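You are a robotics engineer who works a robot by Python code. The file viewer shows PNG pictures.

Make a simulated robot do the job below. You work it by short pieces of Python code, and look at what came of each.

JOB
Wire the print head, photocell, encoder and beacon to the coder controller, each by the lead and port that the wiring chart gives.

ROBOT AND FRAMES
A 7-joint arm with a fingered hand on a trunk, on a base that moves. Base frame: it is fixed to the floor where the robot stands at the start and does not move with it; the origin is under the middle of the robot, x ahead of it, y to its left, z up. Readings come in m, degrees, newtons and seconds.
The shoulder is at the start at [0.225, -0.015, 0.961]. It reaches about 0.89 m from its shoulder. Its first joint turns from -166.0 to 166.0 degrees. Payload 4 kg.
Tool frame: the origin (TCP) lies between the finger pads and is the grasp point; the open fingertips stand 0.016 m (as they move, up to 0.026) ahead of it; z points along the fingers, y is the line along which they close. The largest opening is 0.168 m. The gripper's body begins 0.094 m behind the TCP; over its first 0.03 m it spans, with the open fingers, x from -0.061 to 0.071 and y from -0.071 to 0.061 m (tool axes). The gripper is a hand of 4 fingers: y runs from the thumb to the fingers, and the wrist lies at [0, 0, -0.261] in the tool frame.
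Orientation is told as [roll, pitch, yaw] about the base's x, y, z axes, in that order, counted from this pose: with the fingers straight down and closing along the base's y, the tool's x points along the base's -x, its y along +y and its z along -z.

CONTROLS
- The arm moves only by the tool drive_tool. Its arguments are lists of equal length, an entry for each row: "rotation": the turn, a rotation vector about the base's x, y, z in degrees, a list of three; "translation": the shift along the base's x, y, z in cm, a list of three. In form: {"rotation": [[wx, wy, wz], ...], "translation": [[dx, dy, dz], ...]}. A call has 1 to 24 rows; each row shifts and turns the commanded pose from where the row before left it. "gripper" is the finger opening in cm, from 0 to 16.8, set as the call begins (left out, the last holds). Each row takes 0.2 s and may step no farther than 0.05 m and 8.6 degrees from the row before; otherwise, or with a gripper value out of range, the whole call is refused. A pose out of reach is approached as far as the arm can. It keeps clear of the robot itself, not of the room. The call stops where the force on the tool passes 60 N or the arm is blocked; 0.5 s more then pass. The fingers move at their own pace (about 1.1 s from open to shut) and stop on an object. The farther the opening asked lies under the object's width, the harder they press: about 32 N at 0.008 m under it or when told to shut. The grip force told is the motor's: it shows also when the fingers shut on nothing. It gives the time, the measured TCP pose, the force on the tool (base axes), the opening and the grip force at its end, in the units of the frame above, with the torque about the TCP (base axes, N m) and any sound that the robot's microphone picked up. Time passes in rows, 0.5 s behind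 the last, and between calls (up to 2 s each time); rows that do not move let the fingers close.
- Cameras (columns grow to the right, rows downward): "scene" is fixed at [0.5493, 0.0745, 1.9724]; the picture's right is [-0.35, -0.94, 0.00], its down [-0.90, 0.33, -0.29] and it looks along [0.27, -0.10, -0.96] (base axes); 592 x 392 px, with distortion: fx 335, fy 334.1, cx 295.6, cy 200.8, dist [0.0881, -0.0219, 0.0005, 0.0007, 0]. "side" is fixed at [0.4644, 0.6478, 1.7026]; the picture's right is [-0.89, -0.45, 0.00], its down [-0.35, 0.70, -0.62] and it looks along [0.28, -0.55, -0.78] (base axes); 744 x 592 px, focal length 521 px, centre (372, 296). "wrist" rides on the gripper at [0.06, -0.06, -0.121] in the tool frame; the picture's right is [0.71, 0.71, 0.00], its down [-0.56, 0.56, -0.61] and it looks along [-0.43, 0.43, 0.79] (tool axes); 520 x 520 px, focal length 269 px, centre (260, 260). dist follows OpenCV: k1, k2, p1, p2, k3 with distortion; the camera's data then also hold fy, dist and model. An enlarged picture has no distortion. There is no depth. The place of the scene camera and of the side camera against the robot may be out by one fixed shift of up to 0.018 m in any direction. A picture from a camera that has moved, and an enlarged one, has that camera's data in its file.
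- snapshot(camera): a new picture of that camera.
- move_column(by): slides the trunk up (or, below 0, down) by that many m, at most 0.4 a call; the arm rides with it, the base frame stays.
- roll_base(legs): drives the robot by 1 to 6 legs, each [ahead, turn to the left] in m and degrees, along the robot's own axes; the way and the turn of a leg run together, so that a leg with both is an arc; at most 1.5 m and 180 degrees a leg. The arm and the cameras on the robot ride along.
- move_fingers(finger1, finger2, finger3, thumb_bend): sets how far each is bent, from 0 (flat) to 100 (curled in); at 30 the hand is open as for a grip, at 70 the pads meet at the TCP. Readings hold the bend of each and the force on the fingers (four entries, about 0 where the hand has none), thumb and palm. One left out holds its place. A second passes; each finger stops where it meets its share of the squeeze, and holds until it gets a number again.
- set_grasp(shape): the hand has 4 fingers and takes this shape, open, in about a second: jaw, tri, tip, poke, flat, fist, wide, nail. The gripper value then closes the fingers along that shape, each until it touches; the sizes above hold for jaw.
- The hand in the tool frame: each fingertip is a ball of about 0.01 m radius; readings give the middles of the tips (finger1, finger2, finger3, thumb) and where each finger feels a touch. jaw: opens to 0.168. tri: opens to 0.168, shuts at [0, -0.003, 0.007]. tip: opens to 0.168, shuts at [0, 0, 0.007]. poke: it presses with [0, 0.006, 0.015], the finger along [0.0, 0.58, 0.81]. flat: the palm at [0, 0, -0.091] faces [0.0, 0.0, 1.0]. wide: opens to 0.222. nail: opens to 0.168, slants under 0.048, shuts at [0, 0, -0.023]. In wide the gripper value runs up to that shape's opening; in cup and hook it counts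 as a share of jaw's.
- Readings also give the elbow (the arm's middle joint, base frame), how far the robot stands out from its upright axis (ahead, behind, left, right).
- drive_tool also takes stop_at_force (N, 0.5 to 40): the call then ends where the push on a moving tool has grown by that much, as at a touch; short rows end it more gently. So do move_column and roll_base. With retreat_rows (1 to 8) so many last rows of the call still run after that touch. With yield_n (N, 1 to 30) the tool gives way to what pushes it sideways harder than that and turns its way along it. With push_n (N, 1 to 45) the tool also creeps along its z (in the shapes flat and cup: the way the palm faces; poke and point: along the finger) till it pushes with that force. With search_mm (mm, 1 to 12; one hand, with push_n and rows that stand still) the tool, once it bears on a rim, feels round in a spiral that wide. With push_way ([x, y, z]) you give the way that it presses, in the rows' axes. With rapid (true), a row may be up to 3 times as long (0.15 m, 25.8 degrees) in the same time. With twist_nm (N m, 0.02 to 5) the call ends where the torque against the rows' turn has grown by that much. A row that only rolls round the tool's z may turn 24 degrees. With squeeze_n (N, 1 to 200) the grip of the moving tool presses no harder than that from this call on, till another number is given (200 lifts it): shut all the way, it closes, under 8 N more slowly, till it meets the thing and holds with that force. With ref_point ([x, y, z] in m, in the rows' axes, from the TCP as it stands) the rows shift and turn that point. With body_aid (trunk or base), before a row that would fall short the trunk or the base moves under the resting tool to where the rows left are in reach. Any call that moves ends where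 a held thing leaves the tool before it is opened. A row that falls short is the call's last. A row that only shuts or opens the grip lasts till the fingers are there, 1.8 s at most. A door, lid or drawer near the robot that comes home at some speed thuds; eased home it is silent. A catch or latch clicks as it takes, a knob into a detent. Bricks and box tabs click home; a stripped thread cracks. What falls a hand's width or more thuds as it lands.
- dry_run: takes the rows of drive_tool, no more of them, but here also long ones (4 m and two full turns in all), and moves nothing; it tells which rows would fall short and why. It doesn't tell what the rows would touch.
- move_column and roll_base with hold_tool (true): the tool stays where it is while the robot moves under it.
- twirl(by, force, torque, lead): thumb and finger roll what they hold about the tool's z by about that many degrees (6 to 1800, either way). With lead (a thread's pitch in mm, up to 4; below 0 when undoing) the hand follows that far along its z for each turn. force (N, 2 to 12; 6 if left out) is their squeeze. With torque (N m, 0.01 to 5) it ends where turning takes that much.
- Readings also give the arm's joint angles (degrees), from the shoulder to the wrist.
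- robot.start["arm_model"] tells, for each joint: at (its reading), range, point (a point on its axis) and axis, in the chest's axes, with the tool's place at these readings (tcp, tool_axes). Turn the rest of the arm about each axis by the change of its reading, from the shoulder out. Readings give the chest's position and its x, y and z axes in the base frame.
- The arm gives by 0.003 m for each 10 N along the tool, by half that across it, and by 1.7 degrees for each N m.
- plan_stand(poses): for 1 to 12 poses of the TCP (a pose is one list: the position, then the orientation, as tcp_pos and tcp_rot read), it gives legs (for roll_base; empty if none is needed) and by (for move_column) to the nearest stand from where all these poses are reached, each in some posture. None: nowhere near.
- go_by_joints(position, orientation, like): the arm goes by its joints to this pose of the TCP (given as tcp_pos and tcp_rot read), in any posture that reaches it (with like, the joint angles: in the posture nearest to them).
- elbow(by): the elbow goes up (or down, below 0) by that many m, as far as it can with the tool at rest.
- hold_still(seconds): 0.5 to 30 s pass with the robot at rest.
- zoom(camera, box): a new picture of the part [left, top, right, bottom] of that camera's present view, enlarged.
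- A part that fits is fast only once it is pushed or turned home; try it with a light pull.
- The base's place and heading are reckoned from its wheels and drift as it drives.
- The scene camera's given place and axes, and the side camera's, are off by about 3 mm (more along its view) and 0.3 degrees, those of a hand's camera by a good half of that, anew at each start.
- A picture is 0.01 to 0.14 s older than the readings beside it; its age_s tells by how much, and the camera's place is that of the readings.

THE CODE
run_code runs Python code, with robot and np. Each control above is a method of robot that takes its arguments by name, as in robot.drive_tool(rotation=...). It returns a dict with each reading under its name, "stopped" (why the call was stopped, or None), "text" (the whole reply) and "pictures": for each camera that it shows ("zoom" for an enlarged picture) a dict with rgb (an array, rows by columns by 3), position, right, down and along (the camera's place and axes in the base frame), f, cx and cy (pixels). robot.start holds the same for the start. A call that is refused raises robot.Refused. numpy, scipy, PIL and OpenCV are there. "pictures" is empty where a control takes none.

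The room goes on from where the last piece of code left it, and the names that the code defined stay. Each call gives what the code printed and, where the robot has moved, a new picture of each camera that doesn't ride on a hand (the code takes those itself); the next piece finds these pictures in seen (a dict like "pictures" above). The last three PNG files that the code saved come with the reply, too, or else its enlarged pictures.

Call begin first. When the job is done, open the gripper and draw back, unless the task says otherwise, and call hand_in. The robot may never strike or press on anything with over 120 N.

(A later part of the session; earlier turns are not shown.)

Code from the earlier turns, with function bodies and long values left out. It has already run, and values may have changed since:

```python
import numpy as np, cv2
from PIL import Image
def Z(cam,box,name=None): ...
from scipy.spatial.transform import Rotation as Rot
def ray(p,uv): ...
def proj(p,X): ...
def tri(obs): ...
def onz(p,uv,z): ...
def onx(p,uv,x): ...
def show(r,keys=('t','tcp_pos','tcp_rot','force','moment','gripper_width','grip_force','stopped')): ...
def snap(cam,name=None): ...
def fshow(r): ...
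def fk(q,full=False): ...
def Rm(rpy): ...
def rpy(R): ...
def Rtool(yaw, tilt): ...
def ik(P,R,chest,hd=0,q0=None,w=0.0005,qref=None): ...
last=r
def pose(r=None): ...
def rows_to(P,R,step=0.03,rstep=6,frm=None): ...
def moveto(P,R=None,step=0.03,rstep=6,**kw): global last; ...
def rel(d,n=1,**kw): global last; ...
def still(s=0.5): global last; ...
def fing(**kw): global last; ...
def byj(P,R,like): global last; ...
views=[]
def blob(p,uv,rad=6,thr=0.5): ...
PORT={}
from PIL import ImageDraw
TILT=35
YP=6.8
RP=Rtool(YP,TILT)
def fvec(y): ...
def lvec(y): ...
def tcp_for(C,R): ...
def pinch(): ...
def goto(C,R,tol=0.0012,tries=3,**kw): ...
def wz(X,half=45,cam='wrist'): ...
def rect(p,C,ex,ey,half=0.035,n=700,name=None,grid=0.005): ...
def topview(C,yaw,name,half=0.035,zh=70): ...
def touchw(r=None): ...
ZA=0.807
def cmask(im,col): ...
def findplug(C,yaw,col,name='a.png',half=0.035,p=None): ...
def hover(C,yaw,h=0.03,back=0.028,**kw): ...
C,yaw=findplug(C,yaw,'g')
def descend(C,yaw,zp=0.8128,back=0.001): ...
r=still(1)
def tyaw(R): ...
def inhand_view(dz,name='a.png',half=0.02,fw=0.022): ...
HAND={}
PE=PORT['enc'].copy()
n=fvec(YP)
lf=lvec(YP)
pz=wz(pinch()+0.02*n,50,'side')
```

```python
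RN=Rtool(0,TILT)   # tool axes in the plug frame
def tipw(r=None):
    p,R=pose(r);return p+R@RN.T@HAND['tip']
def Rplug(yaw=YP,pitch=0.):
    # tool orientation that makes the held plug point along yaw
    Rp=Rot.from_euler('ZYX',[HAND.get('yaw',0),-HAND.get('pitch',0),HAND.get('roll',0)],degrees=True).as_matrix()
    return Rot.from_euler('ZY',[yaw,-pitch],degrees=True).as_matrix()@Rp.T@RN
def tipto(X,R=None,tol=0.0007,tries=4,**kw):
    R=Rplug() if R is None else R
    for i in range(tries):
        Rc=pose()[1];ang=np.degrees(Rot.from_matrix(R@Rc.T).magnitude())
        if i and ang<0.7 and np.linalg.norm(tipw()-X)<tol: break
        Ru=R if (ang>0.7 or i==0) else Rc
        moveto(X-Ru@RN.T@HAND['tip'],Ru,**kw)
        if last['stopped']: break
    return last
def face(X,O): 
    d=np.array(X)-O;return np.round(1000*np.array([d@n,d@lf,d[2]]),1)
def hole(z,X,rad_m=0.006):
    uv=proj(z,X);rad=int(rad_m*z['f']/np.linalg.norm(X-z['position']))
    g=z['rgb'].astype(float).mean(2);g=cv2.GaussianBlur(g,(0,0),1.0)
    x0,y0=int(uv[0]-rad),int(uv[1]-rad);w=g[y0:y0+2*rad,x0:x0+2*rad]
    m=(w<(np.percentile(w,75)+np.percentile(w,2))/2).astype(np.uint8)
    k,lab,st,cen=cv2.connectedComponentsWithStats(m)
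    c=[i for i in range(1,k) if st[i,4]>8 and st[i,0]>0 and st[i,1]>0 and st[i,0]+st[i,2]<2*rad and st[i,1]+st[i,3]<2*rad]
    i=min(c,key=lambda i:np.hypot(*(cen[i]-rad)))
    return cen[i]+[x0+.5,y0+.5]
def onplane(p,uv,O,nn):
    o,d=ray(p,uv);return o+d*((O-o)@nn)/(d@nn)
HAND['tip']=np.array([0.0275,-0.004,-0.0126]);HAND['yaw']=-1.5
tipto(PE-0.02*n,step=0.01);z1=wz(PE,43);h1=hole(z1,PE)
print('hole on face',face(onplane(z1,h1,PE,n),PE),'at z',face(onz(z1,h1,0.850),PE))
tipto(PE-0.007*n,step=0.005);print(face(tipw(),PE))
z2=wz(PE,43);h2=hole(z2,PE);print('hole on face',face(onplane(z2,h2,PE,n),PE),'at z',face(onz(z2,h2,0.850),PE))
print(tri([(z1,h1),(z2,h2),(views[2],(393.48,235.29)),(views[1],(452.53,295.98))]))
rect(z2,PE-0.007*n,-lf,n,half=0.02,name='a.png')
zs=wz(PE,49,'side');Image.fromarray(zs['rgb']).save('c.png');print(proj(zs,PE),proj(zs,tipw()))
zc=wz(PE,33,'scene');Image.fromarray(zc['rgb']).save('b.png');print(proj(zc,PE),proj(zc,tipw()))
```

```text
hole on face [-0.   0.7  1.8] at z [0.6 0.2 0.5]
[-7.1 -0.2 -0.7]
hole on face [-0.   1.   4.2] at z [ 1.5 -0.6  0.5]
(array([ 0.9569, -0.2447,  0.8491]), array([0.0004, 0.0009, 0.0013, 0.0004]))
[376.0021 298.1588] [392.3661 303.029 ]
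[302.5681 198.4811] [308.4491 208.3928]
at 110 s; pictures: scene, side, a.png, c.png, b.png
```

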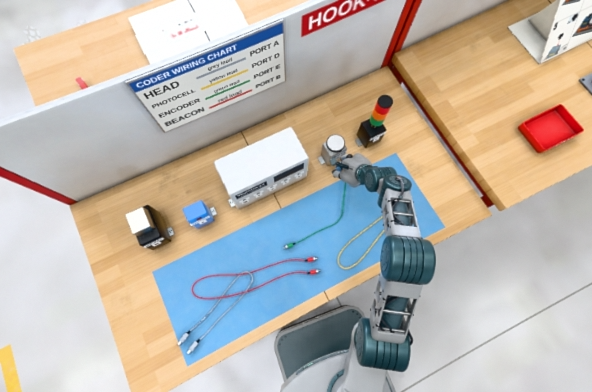

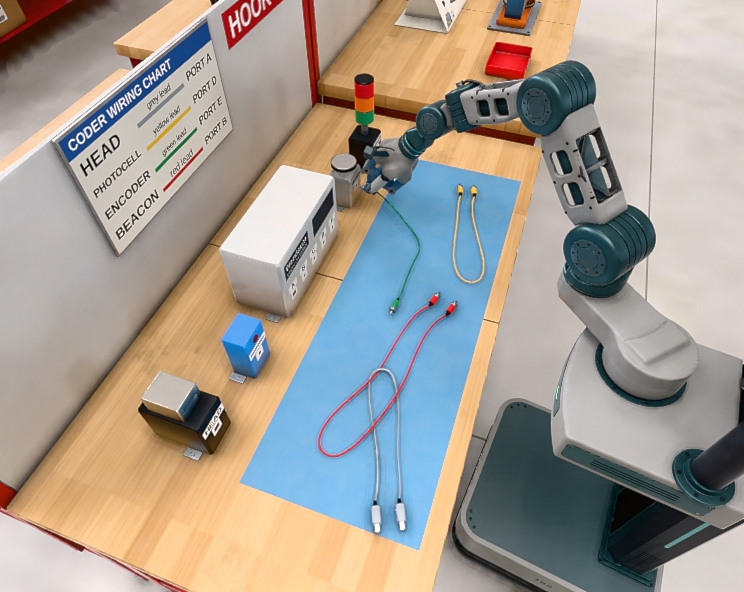

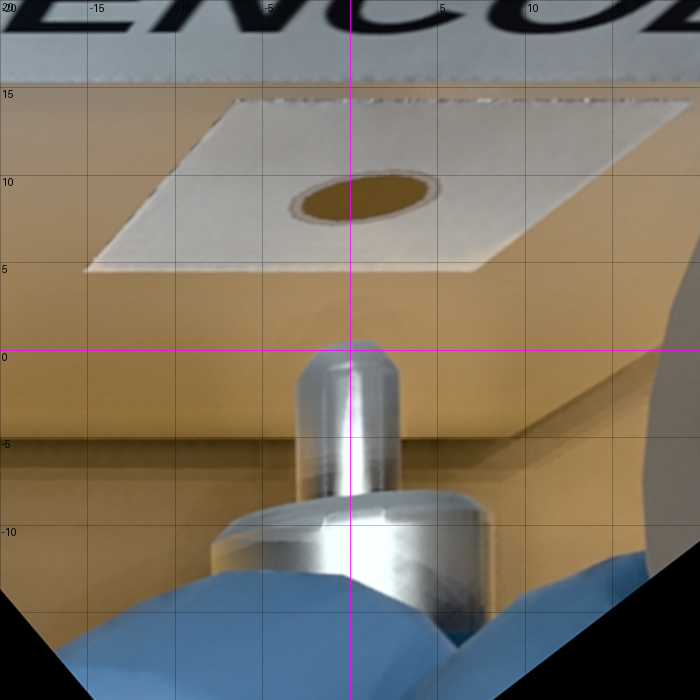

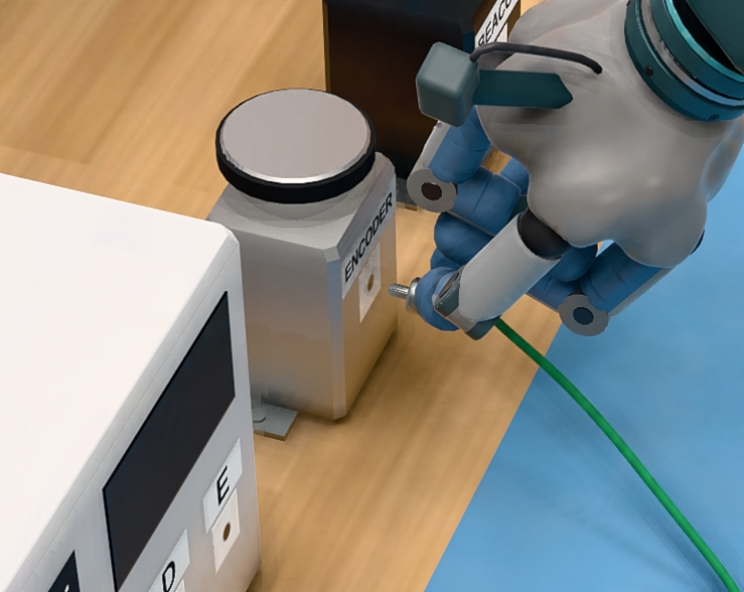

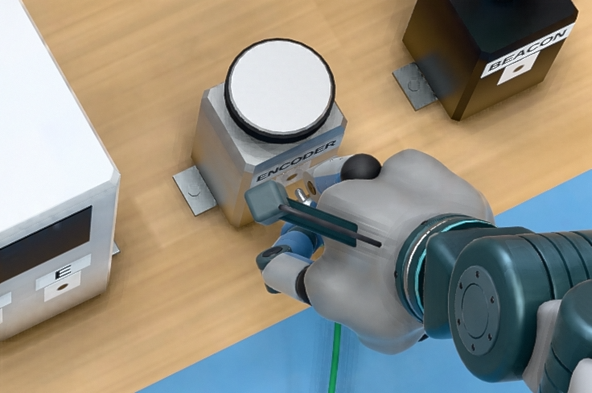

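```python
PE=PE+0.0015*n-0.0006*lf+[0,0,0.0005]
tipto(PE-0.004*n,step=0.003,tol=0.0005);print(face(tipw(),PE))
def ff(r=None):
    F=np.array((r or last).get('mean force') or (r or last)['force']);return np.round([F@n,F@lf,F[2]],1)
r=rel(0.012*n,n=12,stop_at_force=5);print(r['text']);print(face(tipw(),PE),ff())
still();print(face(tipw(),PE),ff())
z2=wz(PE,43);rect(z2,PE-0.007*n,-lf,n,half=0.02,name='a.png')
zs=wz(PE,49,'side');Image.fromarray(zs['rgb']).save('c.png')
```

```text
[-3.7  0.2  1.4]
t: 114.8
tcp_pos: [0.9321, -0.2425, 0.8653]
tcp_rot: [0.1, 35.0, -171.6]
force: [0.7, 0.8, 0.6]
moment: [-0.02, 0.05, 0.04]
gripper_width: 0.0454
grip_force: 0.0
shape: fingers
bend: [100.0, 71.0, 88.0, 82.0]
finger forces: [0.0, 0.0, 0.1, 0.0, 0.0, 0.0]
fingertips: [[-0.0234, -0.0002, -0.0558], [-0.0007, 0.0113, 0.0019], [0.0154, 0.0002, -0.0291], [0.0001, -0.0013, -0.0003]]
joint angles: [35.8, -10.0, 38.2, 90.3, -20.1, 20.2, 68.0]
elbow: [0.5537, -0.18, 1.2251]
joints allow a turn about the tool's z of: [110.0, -250.0]
trunk travel left (down, up): [-0.525, 0.065]
robot x, y, heading: [0.1884, 0.0012, -0.3]
stands out: [0.766, 0.255, 0.267, 0.312]
chest position: [0.1879, -0.0008, 1.0403]
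chest axes: [[1.0, -0.0027, -0.0001], [0.0027, 1.0, 0.0001], [0.0001, -0.0001, 1.0]]
stopped in row 6: the held thing left the tool; the commanded pose is now the measured one
[2.6 1.8 2.7] [0.8 0.7 0.6]
[2.6 1.7 2.7] [-0.1  0.2 -0.3]
at 117 s; pictures: scene, side, a.png, c.png
```

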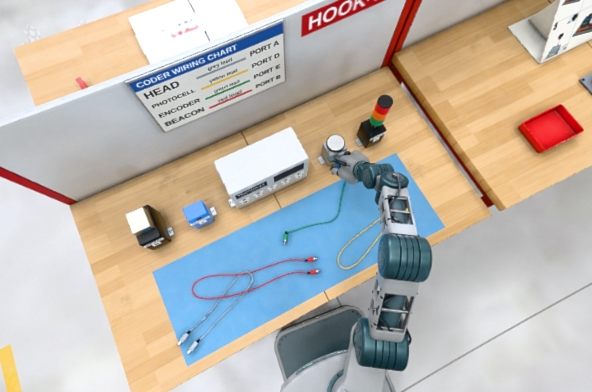

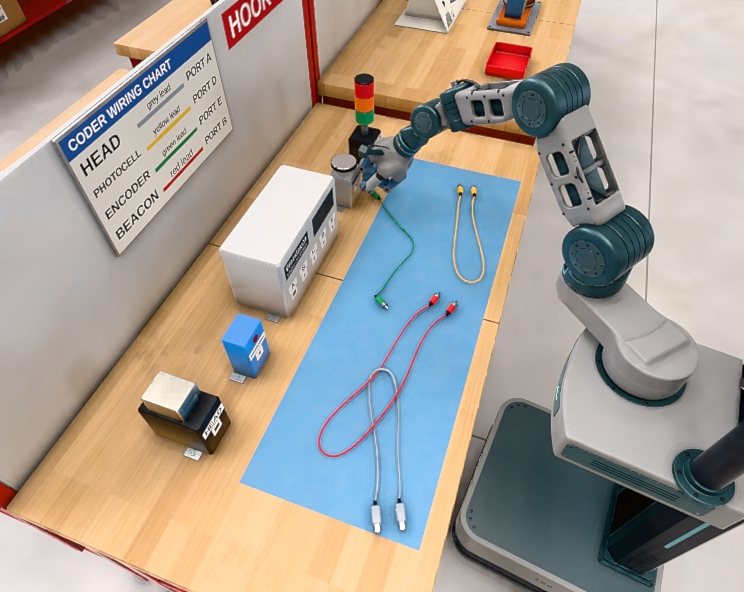

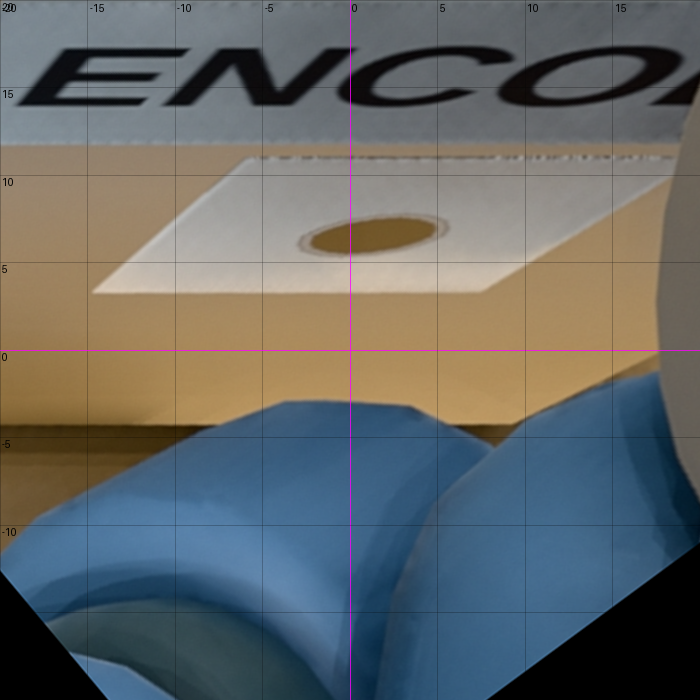

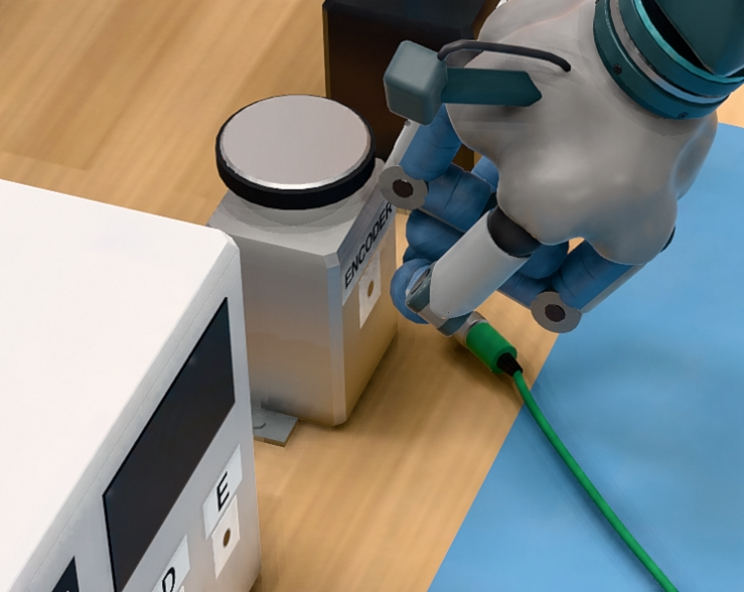

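```python
rel(-0.04*n+[0,0,0.015],n=4)
fing(finger2=64,thumb_bend=64);fshow(still())
snap('wrist','b.png')
zs=wz([0.88,-0.2,0.81],49,'side');Image.fromarray(zs['rgb']).save('c.png')
SOFF=np.array([0,0,0])
print(proj(zs,PE))
```

```text
bend [100.0, 64.0, 88.0, 64.0] tips [[-0.0234, -0.0002, -0.0558], [-0.0001, 0.0226, 0.0068], [0.0154, 0.0002, -0.0291], [-0.0002, -0.0213, 0.0068]] ff [0.0, 0.1, 0.0, 0.0, 0.0, 0.1] w 0.0559 fingers None
[258.4046 102.2027]
at 121 s; pictures: scene, side, b.png, c.png
```

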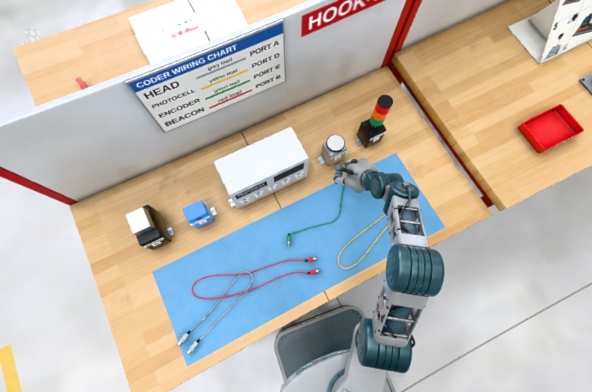

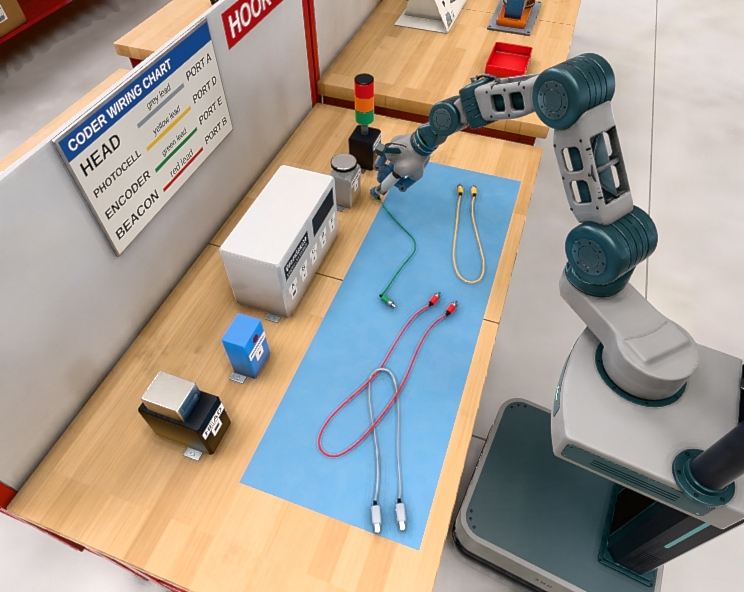

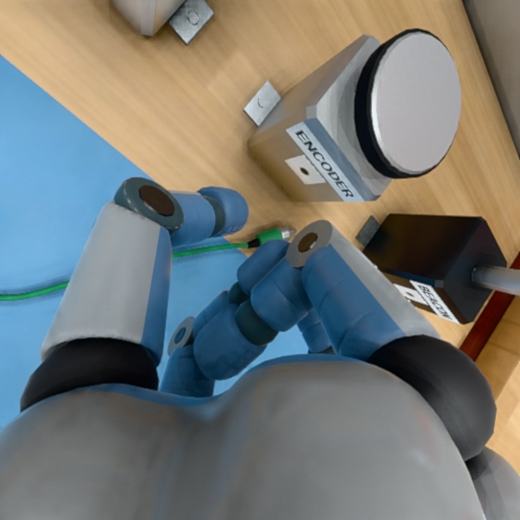

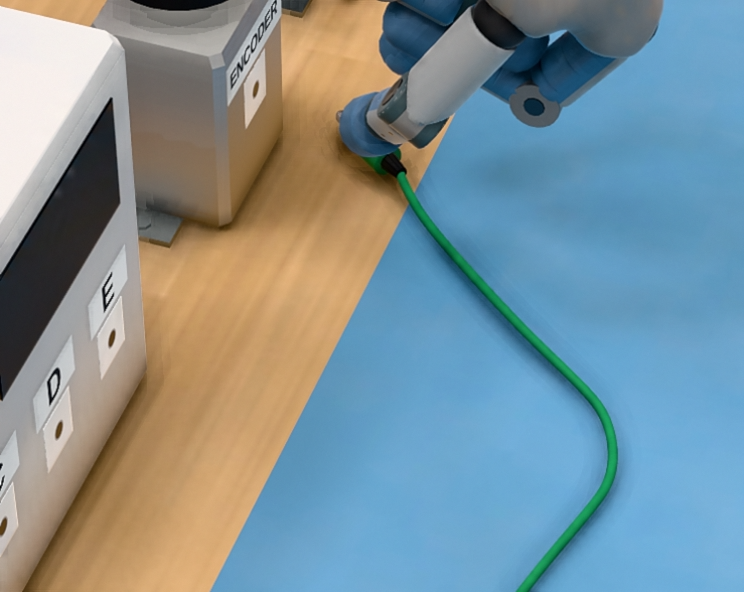

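```python
w=snap('wrist')
A=onz(w,(249,243),ZA);B=onz(w,(291,233),ZA);d=B-A;yaw=np.degrees(np.arctan2(d[1],d[0]));C=A+0.02*fvec(yaw);print(A,B,yaw,C)
hover(C,yaw);show(last);print(last['joint angles'])
C,yaw=findplug(C,yaw,'g');print(C,yaw)
still(2)
C,yaw=findplug(C,yaw,'g','b.png');print(C,yaw)
```

```text
[ 0.9038 -0.2691  0.807 ] [ 0.9376 -0.291   0.807 ] -33.029433414464584 [ 0.9206 -0.28    0.807 ]
{'t': 124.3, 'tcp_pos': [0.8936, -0.2613, 0.8429], 'tcp_rot': [0.2, 35.0, 146.8], 'force': [1.0, -0.2, 0.0], 'moment': [0.01, 0.0, 0.04], 'gripper_width': 0.0559, 'grip_force': 0.2, 'stopped': None}
[21.8, -6.3, 31.5, 106.8, 10.1, 7.9, 103.1]
width 0.0139 len 0.0214 off [ 0.0009 -0.0022] dyaw 3.8
[ 0.9183 -0.2795  0.807 ] -29.279433414464584
width 0.0139 len 0.0213 off [-0.0001  0.0003] dyaw 0.0
[ 0.9186 -0.2796  0.807 ] -29.279433414464584
at 126 s; pictures: scene, side, a.png, b.png
```

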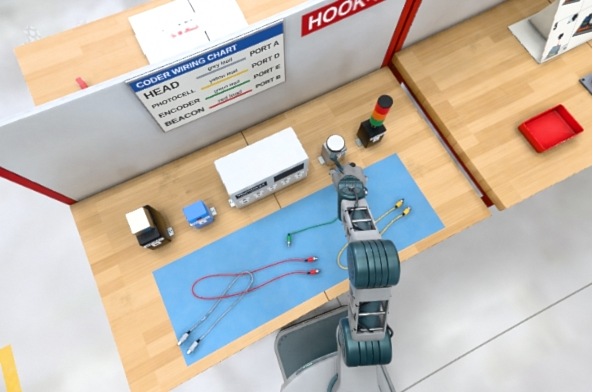

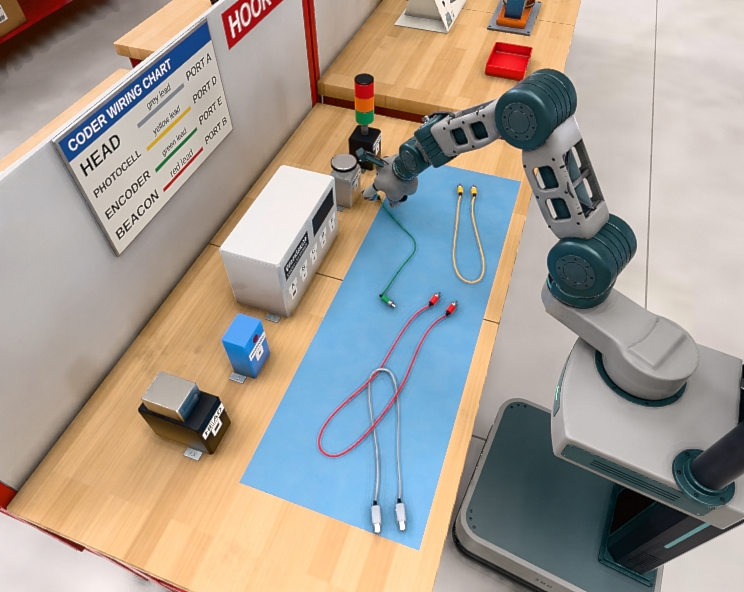

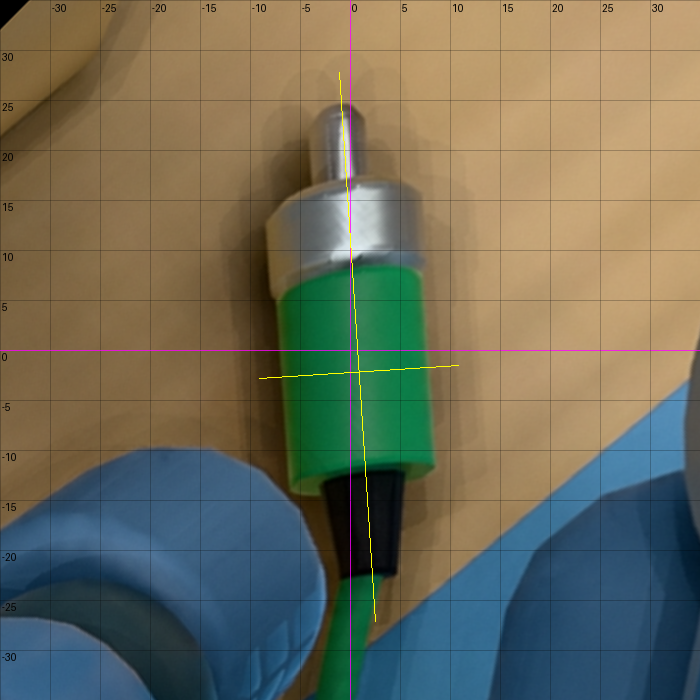

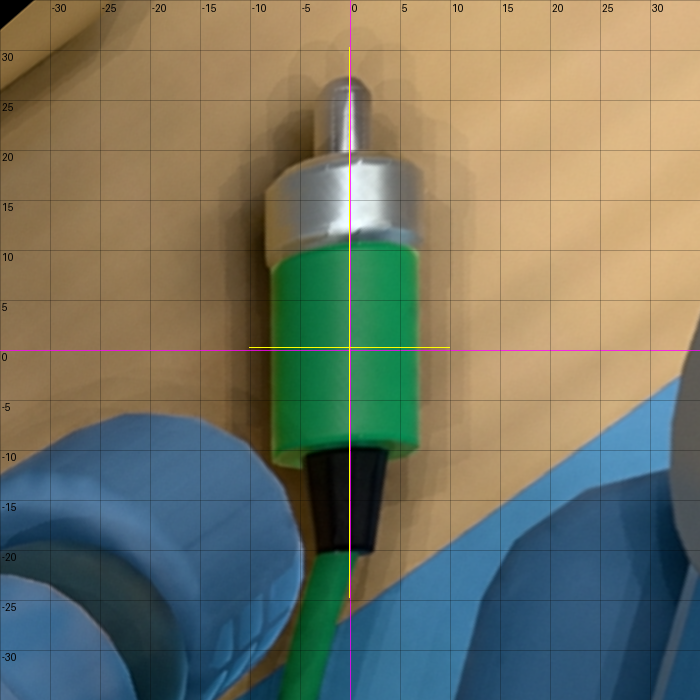

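```python
def gl(r=None):
    r=r or last;p,R=pose(r);t=np.array(r['fingertips']);T=r.get('touch') or [None]*4
    Rn=R@RN.T
    s='bend %s f2 %s th %s F %s zw %.4f %.4f'%(r['bend'][1::2],np.round(t[1,1:]*1000,1),np.round(t[3,1:]*1000,1),[r['finger forces'][1],r['finger forces'][4]],(p+R@t[1])[2],(p+R@t[3])[2])
    for i in (1,3):
        if T[i] is not None: s+=' | t%d %s'%(i,np.round(1000*RN@(np.array(T[i])-t[i]),1))
    print(s,'W',np.round(Rn.T@np.array(r['force']),1))
R=Rtool(yaw,TILT);G=np.array([C[0],C[1],0.8135])-0.0005*fvec(yaw)
fing(finger2=65,thumb_bend=65)
goto(G+[0,0,0.018],R,step=0.015);goto(G+[0,0,0.004],R,step=0.005,tol=0.0008);gl()
rel([0,0,-0.008],n=16,stop_at_force=2.0);print(last['stopped'],pinch()-G);gl()
for i in range(4):
    rel([0,0,0.0007]);gl()
    if max(last['finger forces'])<0.25 and pinch()[2]>0.8128: break
print(pinch()-G)
for b in (66,67,68,69):
    fing(finger2=b,thumb_bend=b);gl()
still(1);gl()
topview(C,yaw,'a.png')
```

```text
bend [65.0, 65.0] f2 [19.4  6.6] th [-20.1   6.9] F [0.0, 0.0] zw 0.8206 0.8200 W [ 0.2 -0.2 -0.6]
stopped in row 14: the force on the tool changed by as much as was asked; the commanded pose now lies on the row's line, as far along as the tool got [ 0.0007 -0.0006 -0.0018]
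bend [65.0, 65.0] f2 [19.4  6.6] th [-18.6   6.9] F [0.4, 0.0] zw 0.8122 0.8118 | t1 [  1.    0.1 -12.5] W [ 0.1 -0.   0.6]
bend [65.0, 65.0] f2 [19.4  6.6] th [-20.4   6.5] F [0.1, 0.0] zw 0.8140 0.8141 W [-0.1 -0.3  0.7]
[-0.0002 -0.0001 -0.    ]
bend [66.0, 66.0] f2 [17.8  7.1] th [-18.6   7.2] F [0.0, 0.1] zw 0.8134 0.8132 W [-0.4 -0.1 -0.3]
bend [67.0, 67.0] f2 [15.6  7.5] th [-16.1   7.2] F [0.0, 0.1] zw 0.8131 0.8135 W [-0.7  0.2 -0.7]
bend [68.0, 67.0] f2 [12.8  7.6] th [-14.2   5.4] F [2.3, 2.1] zw 0.8130 0.8148 | t1 [-1.1  6.7 -2.1] | t3 [-0.1 -7.2 -3.7] W [-0.7  0.6  0.4]
bend [68.0, 70.0] f2 [12.6  9.9] th [-12.6   8. ] F [8.5, 7.2] zw 0.8113 0.8131 | t1 [-0.6  6.  -2.4] | t3 [ 0.3 -6.2 -3.8] W [-0.1  0.   3. ]
bend [68.0, 70.0] f2 [12.6  9.9] th [-12.6   8. ] F [8.4, 7.3] zw 0.8113 0.8131 | t1 [-0.6  6.  -2.1] | t3 [ 0.5 -6.4 -4. ] W [-0.4 -0.1  2.8]
at 141 s; pictures: scene, side, a.png
```

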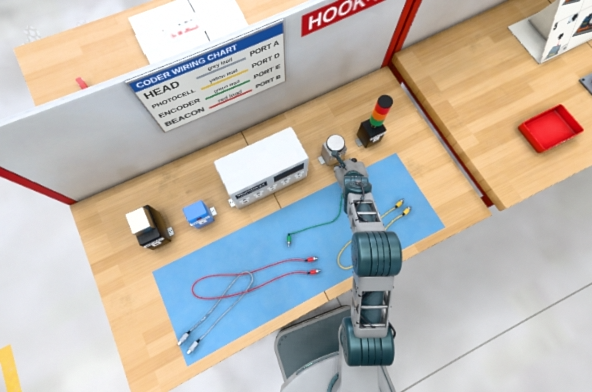

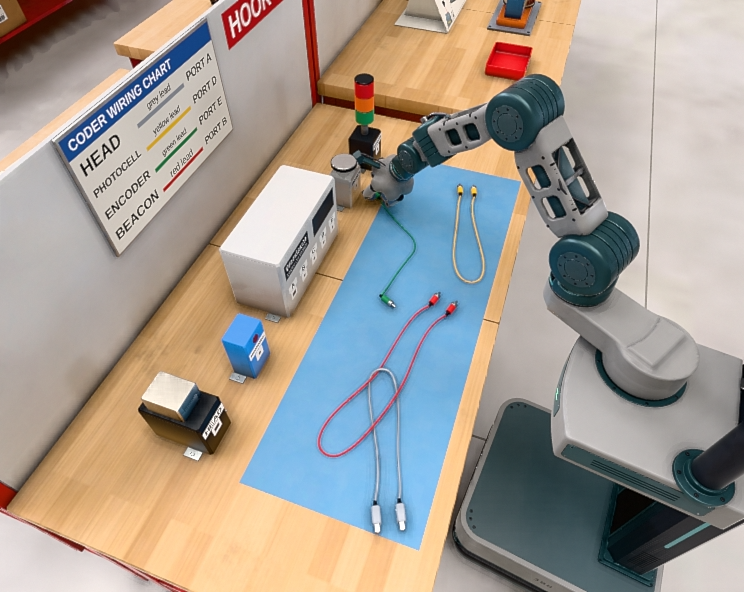

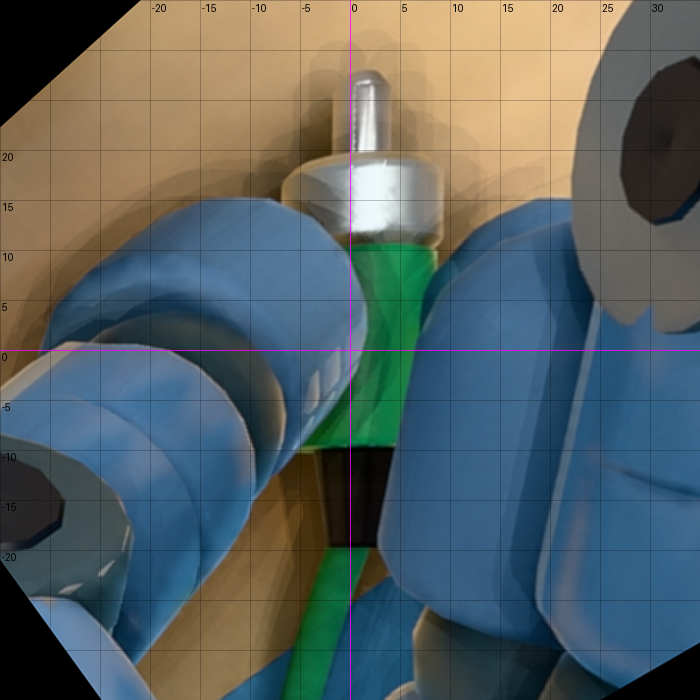

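```python
rel([0,0,0.010],n=4);gl()
still(2);gl()
for b in (70,71,72):
    fing(finger2=b,thumb_bend=b);gl()
    still(1);gl()
inhand_view(-0.0126)
zs=wz(pinch(),49,'side');Image.fromarray(zs['rgb']).save('c.png')
```

```text
bend [68.0, 70.0] f2 [12.6  9.9] th [-12.6   8. ] F [6.4, 6.2] zw 0.8203 0.8222 | t1 [-0.8  5.7 -2.2] | t3 [ 0.5 -7.5 -3.8] W [-0.6  0.1  0.4]
bend [68.0, 70.0] f2 [12.6  9.9] th [-12.6   8. ] F [6.3, 6.2] zw 0.8205 0.8224 | t1 [-0.7  6.  -1.6] | t3 [ 0.2 -7.  -4.7] W [-0.4  0.   0.1]
bend [70.0, 70.0] f2 [9.4 7.1] th [-9.   7.3] F [0.0, 0.1] zw 0.8226 0.8227 W [ 0.4 -0.7 -0.1]
bend [70.0, 70.0] f2 [9.4 7.1] th [-9.1  6. ] F [0.0, 0.0] zw 0.8226 0.8236 W [ 0.3 -0.2  0.2]
bend [70.0, 71.0] f2 [9.9 6.3] th [-9.1  6. ] F [0.0, 0.0] zw 0.8232 0.8236 W [0.5 0.2 1.3]
bend [70.0, 71.0] f2 [9.9 6.3] th [-9.1  6. ] F [0.0, 0.0] zw 0.8232 0.8236 W [-0.2 -0.2 -0.3]
bend [71.0, 71.0] f2 [7.7 4.8] th [-8.4  5.8] F [0.0, 0.0] zw 0.8249 0.8241 W [0.4 0.2 1. ]
bend [71.0, 71.0] f2 [7.7 4.8] th [-8.4  5.8] F [0.0, 0.1] zw 0.8249 0.8241 W [-0.5  0.5  0.2]
at 151 s; pictures: scene, side, a.png, c.png
```

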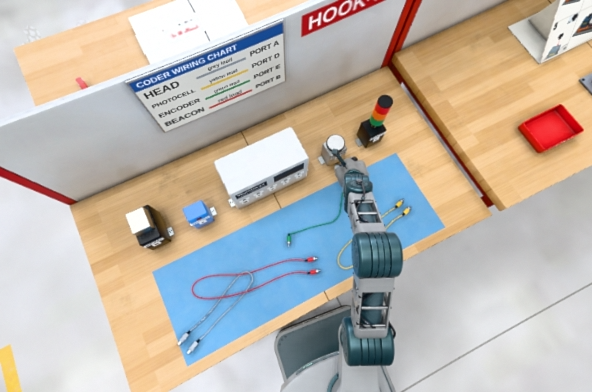

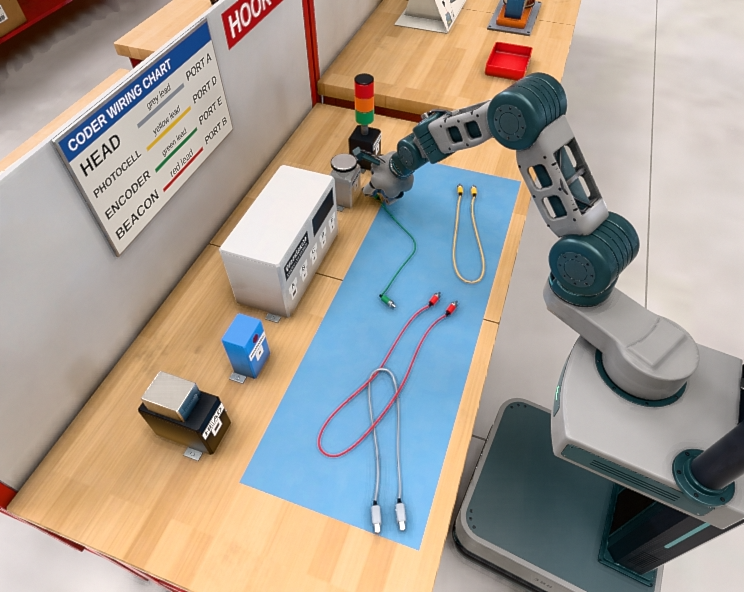

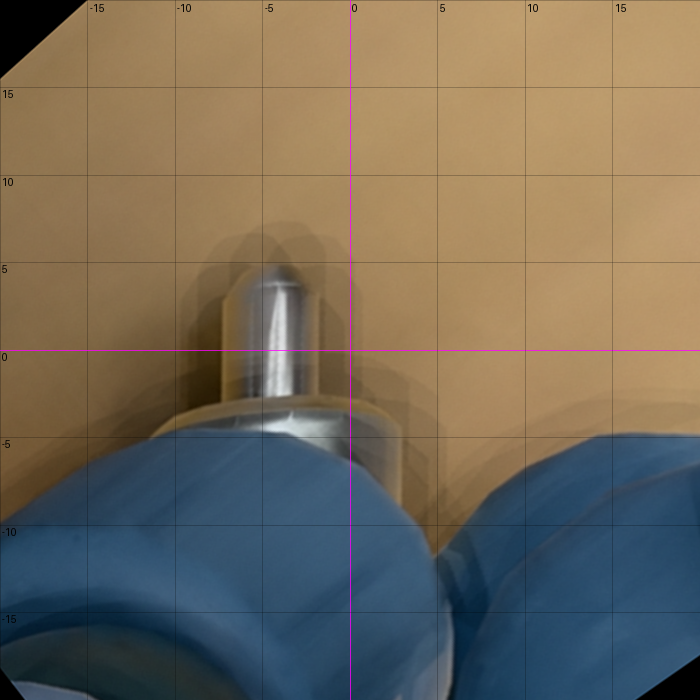

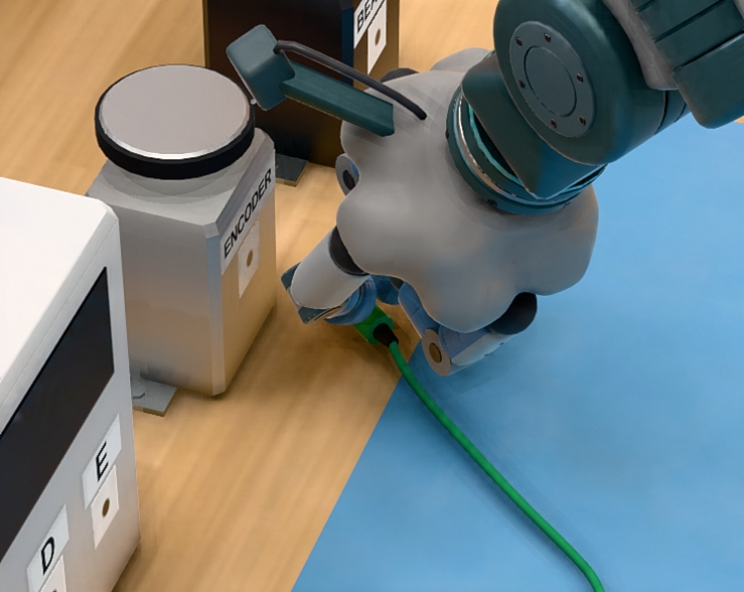

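```python
fing(finger2=65,thumb_bend=65)
rel([-0.02,0,0.05],n=3)
CMD={}
P0=PE-0.075*n+[0,0,0.02]
byj(P0,RP,last['joint angles']);CMD['P']=P0.copy();CMD['R']=RP.copy()
def cmove(P=None,R=None,step=0.02,rstep=5,**kw):
    global last
    P=CMD['P'] if P is None else np.array(P,float);R=CMD['R'] if R is None else R
    ro,tr=rows_to(P,R,step,rstep,frm=(CMD['P'],CMD['R']))
    for i in range(0,len(ro),24):
        last=robot.drive_tool(rotation=ro[i:i+24],translation=tr[i:i+24],**kw)
        if last['stopped']:
            print('STOP',last['stopped']);CMD['P'],CMD['R']=pose();return last
    CMD['P']=P.copy();CMD['R']=R.copy();return last
def perr(tag=''):
    p,R=pose();w=np.degrees(Rot.from_matrix(R@CMD['R'].T).as_rotvec())
    print(tag,'err',face(p,CMD['P']),'rot',np.round([w@n,w@lf,w[2]],1))
perr('byj')
cmove(P0+0.01*n,step=0.005);perr('+10')
for i in range(5): cmove(CMD['P']+0.003*n,step=0.001);perr('+3')
for i in range(3): cmove(CMD['P']+0.003*n,step=0.001,stop_at_force=5);perr('+3 saf')
cmove();perr('zero');cmove();perr('zero')
cmove(CMD['P']-0.02*n,step=0.005);perr('-20')
for d in ([0,0,0.001],[0,0,0.001],[0,0,-0.001],[0,0,-0.001],[0,0,-0.001],0.001*lf,0.001*lf,-0.001*lf,-0.001*lf,-0.001*lf):
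    cmove(CMD['P']+d+0.001*n,step=0.001);perr(str(np.round(np.array(d)*1000)))
```

```text
byj err [-0.1 -0.2 -0.3] rot [ 0.1 -0.1  0.4]
+10 err [ 0.  -0.  -0.3] rot [ 0.1 -0.2 -0. ]
+3 err [-0.3 -0.2 -0.3] rot [ 0.1 -0.2 -0. ]
+3 err [ 1.2 -0.8  1.3] rot [ 0.1 -0.2 -0. ]
+3 err [ 1.4 -0.1 -0.5] rot [ 0.1 -0.2 -0. ]
+3 err [-0.1 -0.2  0.7] rot [ 0.1 -0.2 -0. ]
+3 err [0.3 0.3 1.8] rot [ 0.1 -0.2 -0. ]
+3 saf err [ 1.5 -0.5 -0.1] rot [ 0.1 -0.2 -0. ]
+3 saf err [ 0.1 -0.8 -1.7] rot [ 0.1 -0.2 -0. ]
+3 saf err [-0.1 -0.1 -0.1] rot [ 0.1 -0.2 -0. ]
zero err [-0.  -0.3  0. ] rot [ 0.1 -0.2 -0. ]
zero err [ 0.  -0.2  0.1] rot [ 0.1 -0.2 -0. ]
-20 err [ 1.2  0.4 -0.5] rot [ 0.1 -0.2 -0. ]
[0. 0. 1.] err [ 0.8 -0.3 -0.8] rot [ 0.1 -0.2 -0. ]
[0. 0. 1.] err [-0.9  0.6  1. ] rot [ 0.1 -0.2 -0. ]
[ 0.  0. -1.] err [-0.5  0.5 -0.2] rot [ 0.1 -0.2 -0. ]
[ 0.  0. -1.] err [-1.7  0.2  0.4] rot [ 0.1 -0.2 -0. ]
[ 0.  0. -1.] err [-1.3 -0.6 -0.7] rot [ 0.1 -0.2 -0. ]
[-0.  1.  0.] err [-0.1  0.  -0.2] rot [ 0.1 -0.2 -0. ]
[-0.  1.  0.] err [ 0.1  0.9 -0.5] rot [ 0.1 -0.2 -0. ]
[ 0. -1. -0.] err [-0.2 -0.4  0.4] rot [ 0.1 -0.2 -0. ]
[ 0. -1. -0.] err [-1.1  0.4 -0.8] rot [ 0.1 -0.2 -0. ]
[ 0. -1. -0.] err [ 0.5 -0.1  0.7] rot [ 0.1 -0.2 -0. ]
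at 170 s; pictures: scene, side
```

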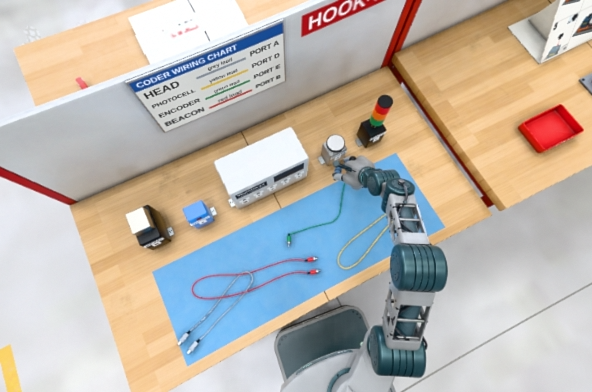

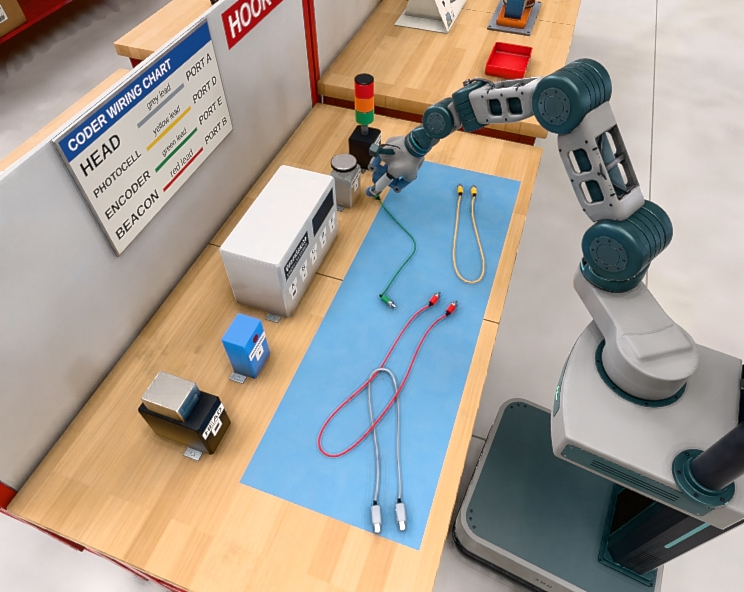

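```python
def camtool(w):
    p,R=pose();return R.T@(w['position']-p),R.T@np.column_stack([w['right'],w['down'],w['along']])
for i in range(3):
    cmove(CMD['P']+[0,0,0.003]);w=snap('wrist');a,b=camtool(w);print(a,b.T.ravel())
CAMP=np.array([0.06,-0.06,-0.121]);CAMP=a.copy();u_,s_,v_=np.linalg.svd(b);CAMR=u_@v_
def fix(w):
    w=dict(w);w['P']=CMD['P'].copy();w['R']=CMD['R'].copy();return refix(w)
def refix(w):
    w=dict(w);w['position']=w['P']+w['R']@CAMP;M=w['R']@CAMR;w['right'],w['down'],w['along']=M.T;return w
def wz(X,half=45,cam='wrist'):
    if cam=='wrist': p=fix({'f':268.9,'cx':260.,'cy':260.});H=W=520
    else: p=robot.start['pictures'][cam];H,W=p['rgb'].shape[:2]
    u,v=proj(p,X);hx=half*W/H
    u=np.clip(u,hx,W-hx);v=np.clip(v,half,H-half)
    z=Z(cam,[int(u-hx),int(v-half),int(u-hx)+int(2*hx),int(v-half)+2*half])
    return fix(z) if cam=='wrist' else z
obs=[]
cmove(PE-0.055*n+[0,0,0.013])
for i in range(8):
    cmove(CMD['P']+0.002*n,step=0.001);z=wz(PE,43);h=hole(z,PE);obs.append((z,h));perr();print('     hole',face(onz(z,h,PE[2]),PE))
```

```text
[ 0.0593 -0.0617 -0.1218] [ 0.7079  0.7062  0.0008 -0.557   0.559  -0.6143 -0.4343  0.4345  0.7891]
[ 0.0591 -0.0595 -0.121 ] [ 0.7084  0.7057  0.0021 -0.5555  0.5594 -0.6153 -0.4355  0.4347  0.7883]
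[ 0.0586 -0.0614 -0.121 ] [ 0.7077  0.7064  0.0019 -0.5564  0.559  -0.6148 -0.4353  0.4341  0.7886]
 err [-0.  1. -1.] rot [ 0.1 -0.1  0.1]
     hole [-2.2  0.2  0. ]
 err [-0.4  1.1 -1.5] rot [ 0.1 -0.1  0.1]
     hole [-2.   0.1  0. ]
 err [-0.1  0.3  0.8] rot [ 0.1 -0.1  0.1]
     hole [-2.4  0.9  0. ]
 err [ 0.1 -0.4 -1. ] rot [ 0.1 -0.1  0.1]
     hole [-2.   0.7  0. ]
 err [-0.2 -1.1  0.9] rot [ 0.1 -0.1  0.1]
     hole [-2.7  1.4  0. ]
 err [-0.3 -0.3  0.4] rot [ 0.1 -0.1  0.1]
     hole [-2.2  0.8  0. ]
 err [-0.7  0.2 -0.7] rot [ 0.1 -0.1  0.1]
     hole [-2.8  0.4  0. ]
 err [-0.6  1.3 -0.4] rot [ 0.1 -0.1  0.1]
     hole [-2.3  0.3  0. ]
at 178 s; pictures: scene, side, 305_zoom.png, 307_zoom.png, 309_zoom.png
```

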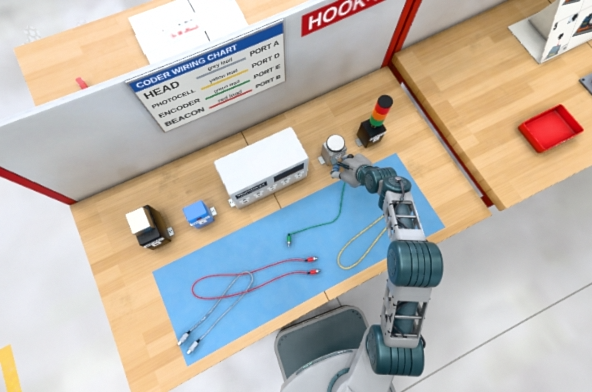

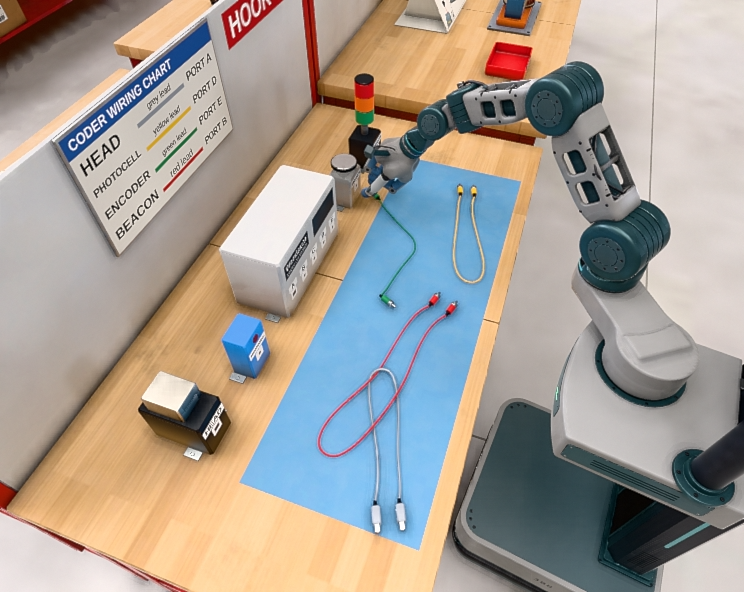

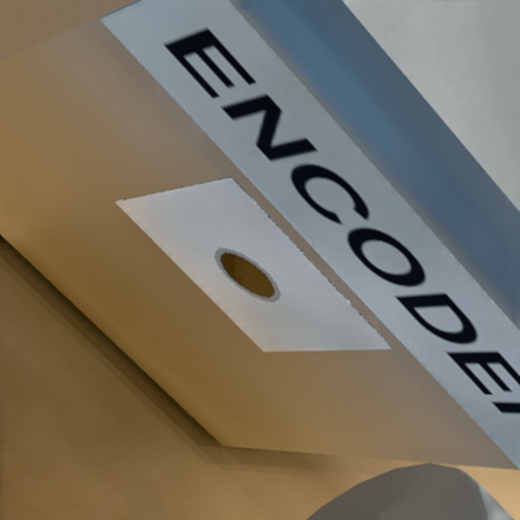

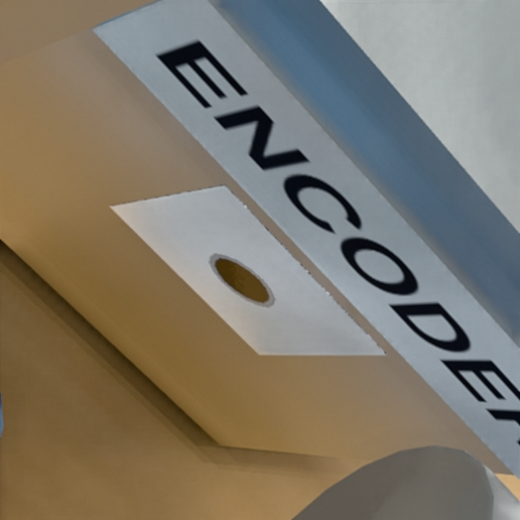

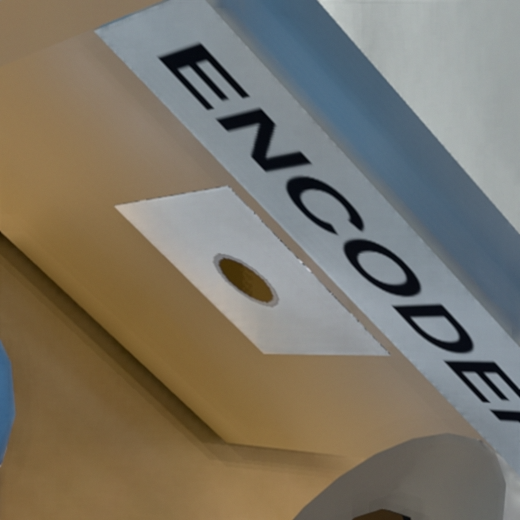

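```python
CAMP=np.array([0.06,-0.06,-0.121])
r_=np.array([1,1,0])/2**.5;a_=np.array([-0.435,0.435,0.7884]);a_/=np.linalg.norm(a_);CAMR=np.column_stack([r_,np.cross(a_,r_),a_]);CAMR0=CAMR.copy()
PORT['enc']=PE.copy()
cal=[]
def cpinch(C,R,**kw): return cmove(tcp_for(C,R),R,**kw)
cmove(CMD['P']-0.04*n+[0,0,0.02])
for (C_,y_,t_) in [([0.88,-0.37,0.88],7,35),([0.885,-0.33,0.90],-25,45),([0.86,-0.26,0.87],7,50),([0.86,-0.22,0.88],40,35),([0.86,-0.13,0.87],7,35),([0.84,-0.10,0.90],-30,35),([0.85,-0.05,0.87],45,40),([0.83,0.0,0.88],7,55),([0.85,0.05,0.87],7,35),([0.83,0.12,0.88],-25,40),([0.83,0.14,0.87],40,35),([0.82,0.23,0.87],7,35),([0.81,0.28,0.88],-20,45),([0.80,0.33,0.88],35,35),([0.80,0.41,0.87],7,35),([0.78,0.43,0.89],-20,45)]:
    cpinch(C_,Rtool(y_,t_),step=0.03,rstep=6);cmove();perr();w=snap('wrist');raw={k:w[k] for k in ('position','right','down','along')};w=fix(w);w['raw']=raw;cal.append(w)
    if last['stopped']: break
print(last['joint angles'])
im=np.vstack([np.hstack([c['rgb'] for c in cal[i:i+2]]) for i in (0,11)]);Image.fromarray(im).save('a.png')
im=np.vstack([np.hstack([c['rgb'] for c in cal[i:i+2]]) for i in (9,14)]);Image.fromarray(im).save('b.png')
```

```text
err [ 0.1 -0.4 -0.3] rot [ 0.1  0.  -0.1]
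 err [-0.6 -1.1  1.4] rot [ 0.  -0.1  0.1]
 err [ 0.1 -1.8  0.6] rot [-0.3 -0.1  0.2]
 err [-2.2 -1.6 -0.5] rot [0.1 0.1 0. ]
 err [-2.8 -1.  -0.8] rot [-0.2 -0.1 -0.3]
 err [-1.3  0.  -1.3] rot [-0.1 -0.2 -0.1]
 err [ 0.2 -1.3  0.1] rot [-0.2 -0.1  0. ]
 err [-0.6 -0.1 -0.4] rot [-0.1 -0.1  0.1]
 err [-0.   0.7  0.9] rot [0.1 0.1 0.3]
 err [-1.7  0.2 -0.8] rot [ 0.1  0.3 -0.3]
 err [-0.6 -1.9 -0.4] rot [-0.1 -0.   0.1]
 err [-2.  -1.  -1.3] rot [-0.2 -0.1 -0. ]
 err [ 1.2 -1.4 -2.3] rot [-0.1  0.2 -0. ]
 err [ 1.  -1.1 -1.7] rot [-0.3  0.1  0.2]
 err [ 1.3  0.1 -1.7] rot [-0.1  0.2  0. ]
 err [ 1.1 -1.1 -2.1] rot [-0.2  0.1  0.1]
[-31.2, -39.8, 51.4, 69.7, 63.2, 37.7, 130.5]
at 212 s; pictures: scene, side, a.png, b.png
```

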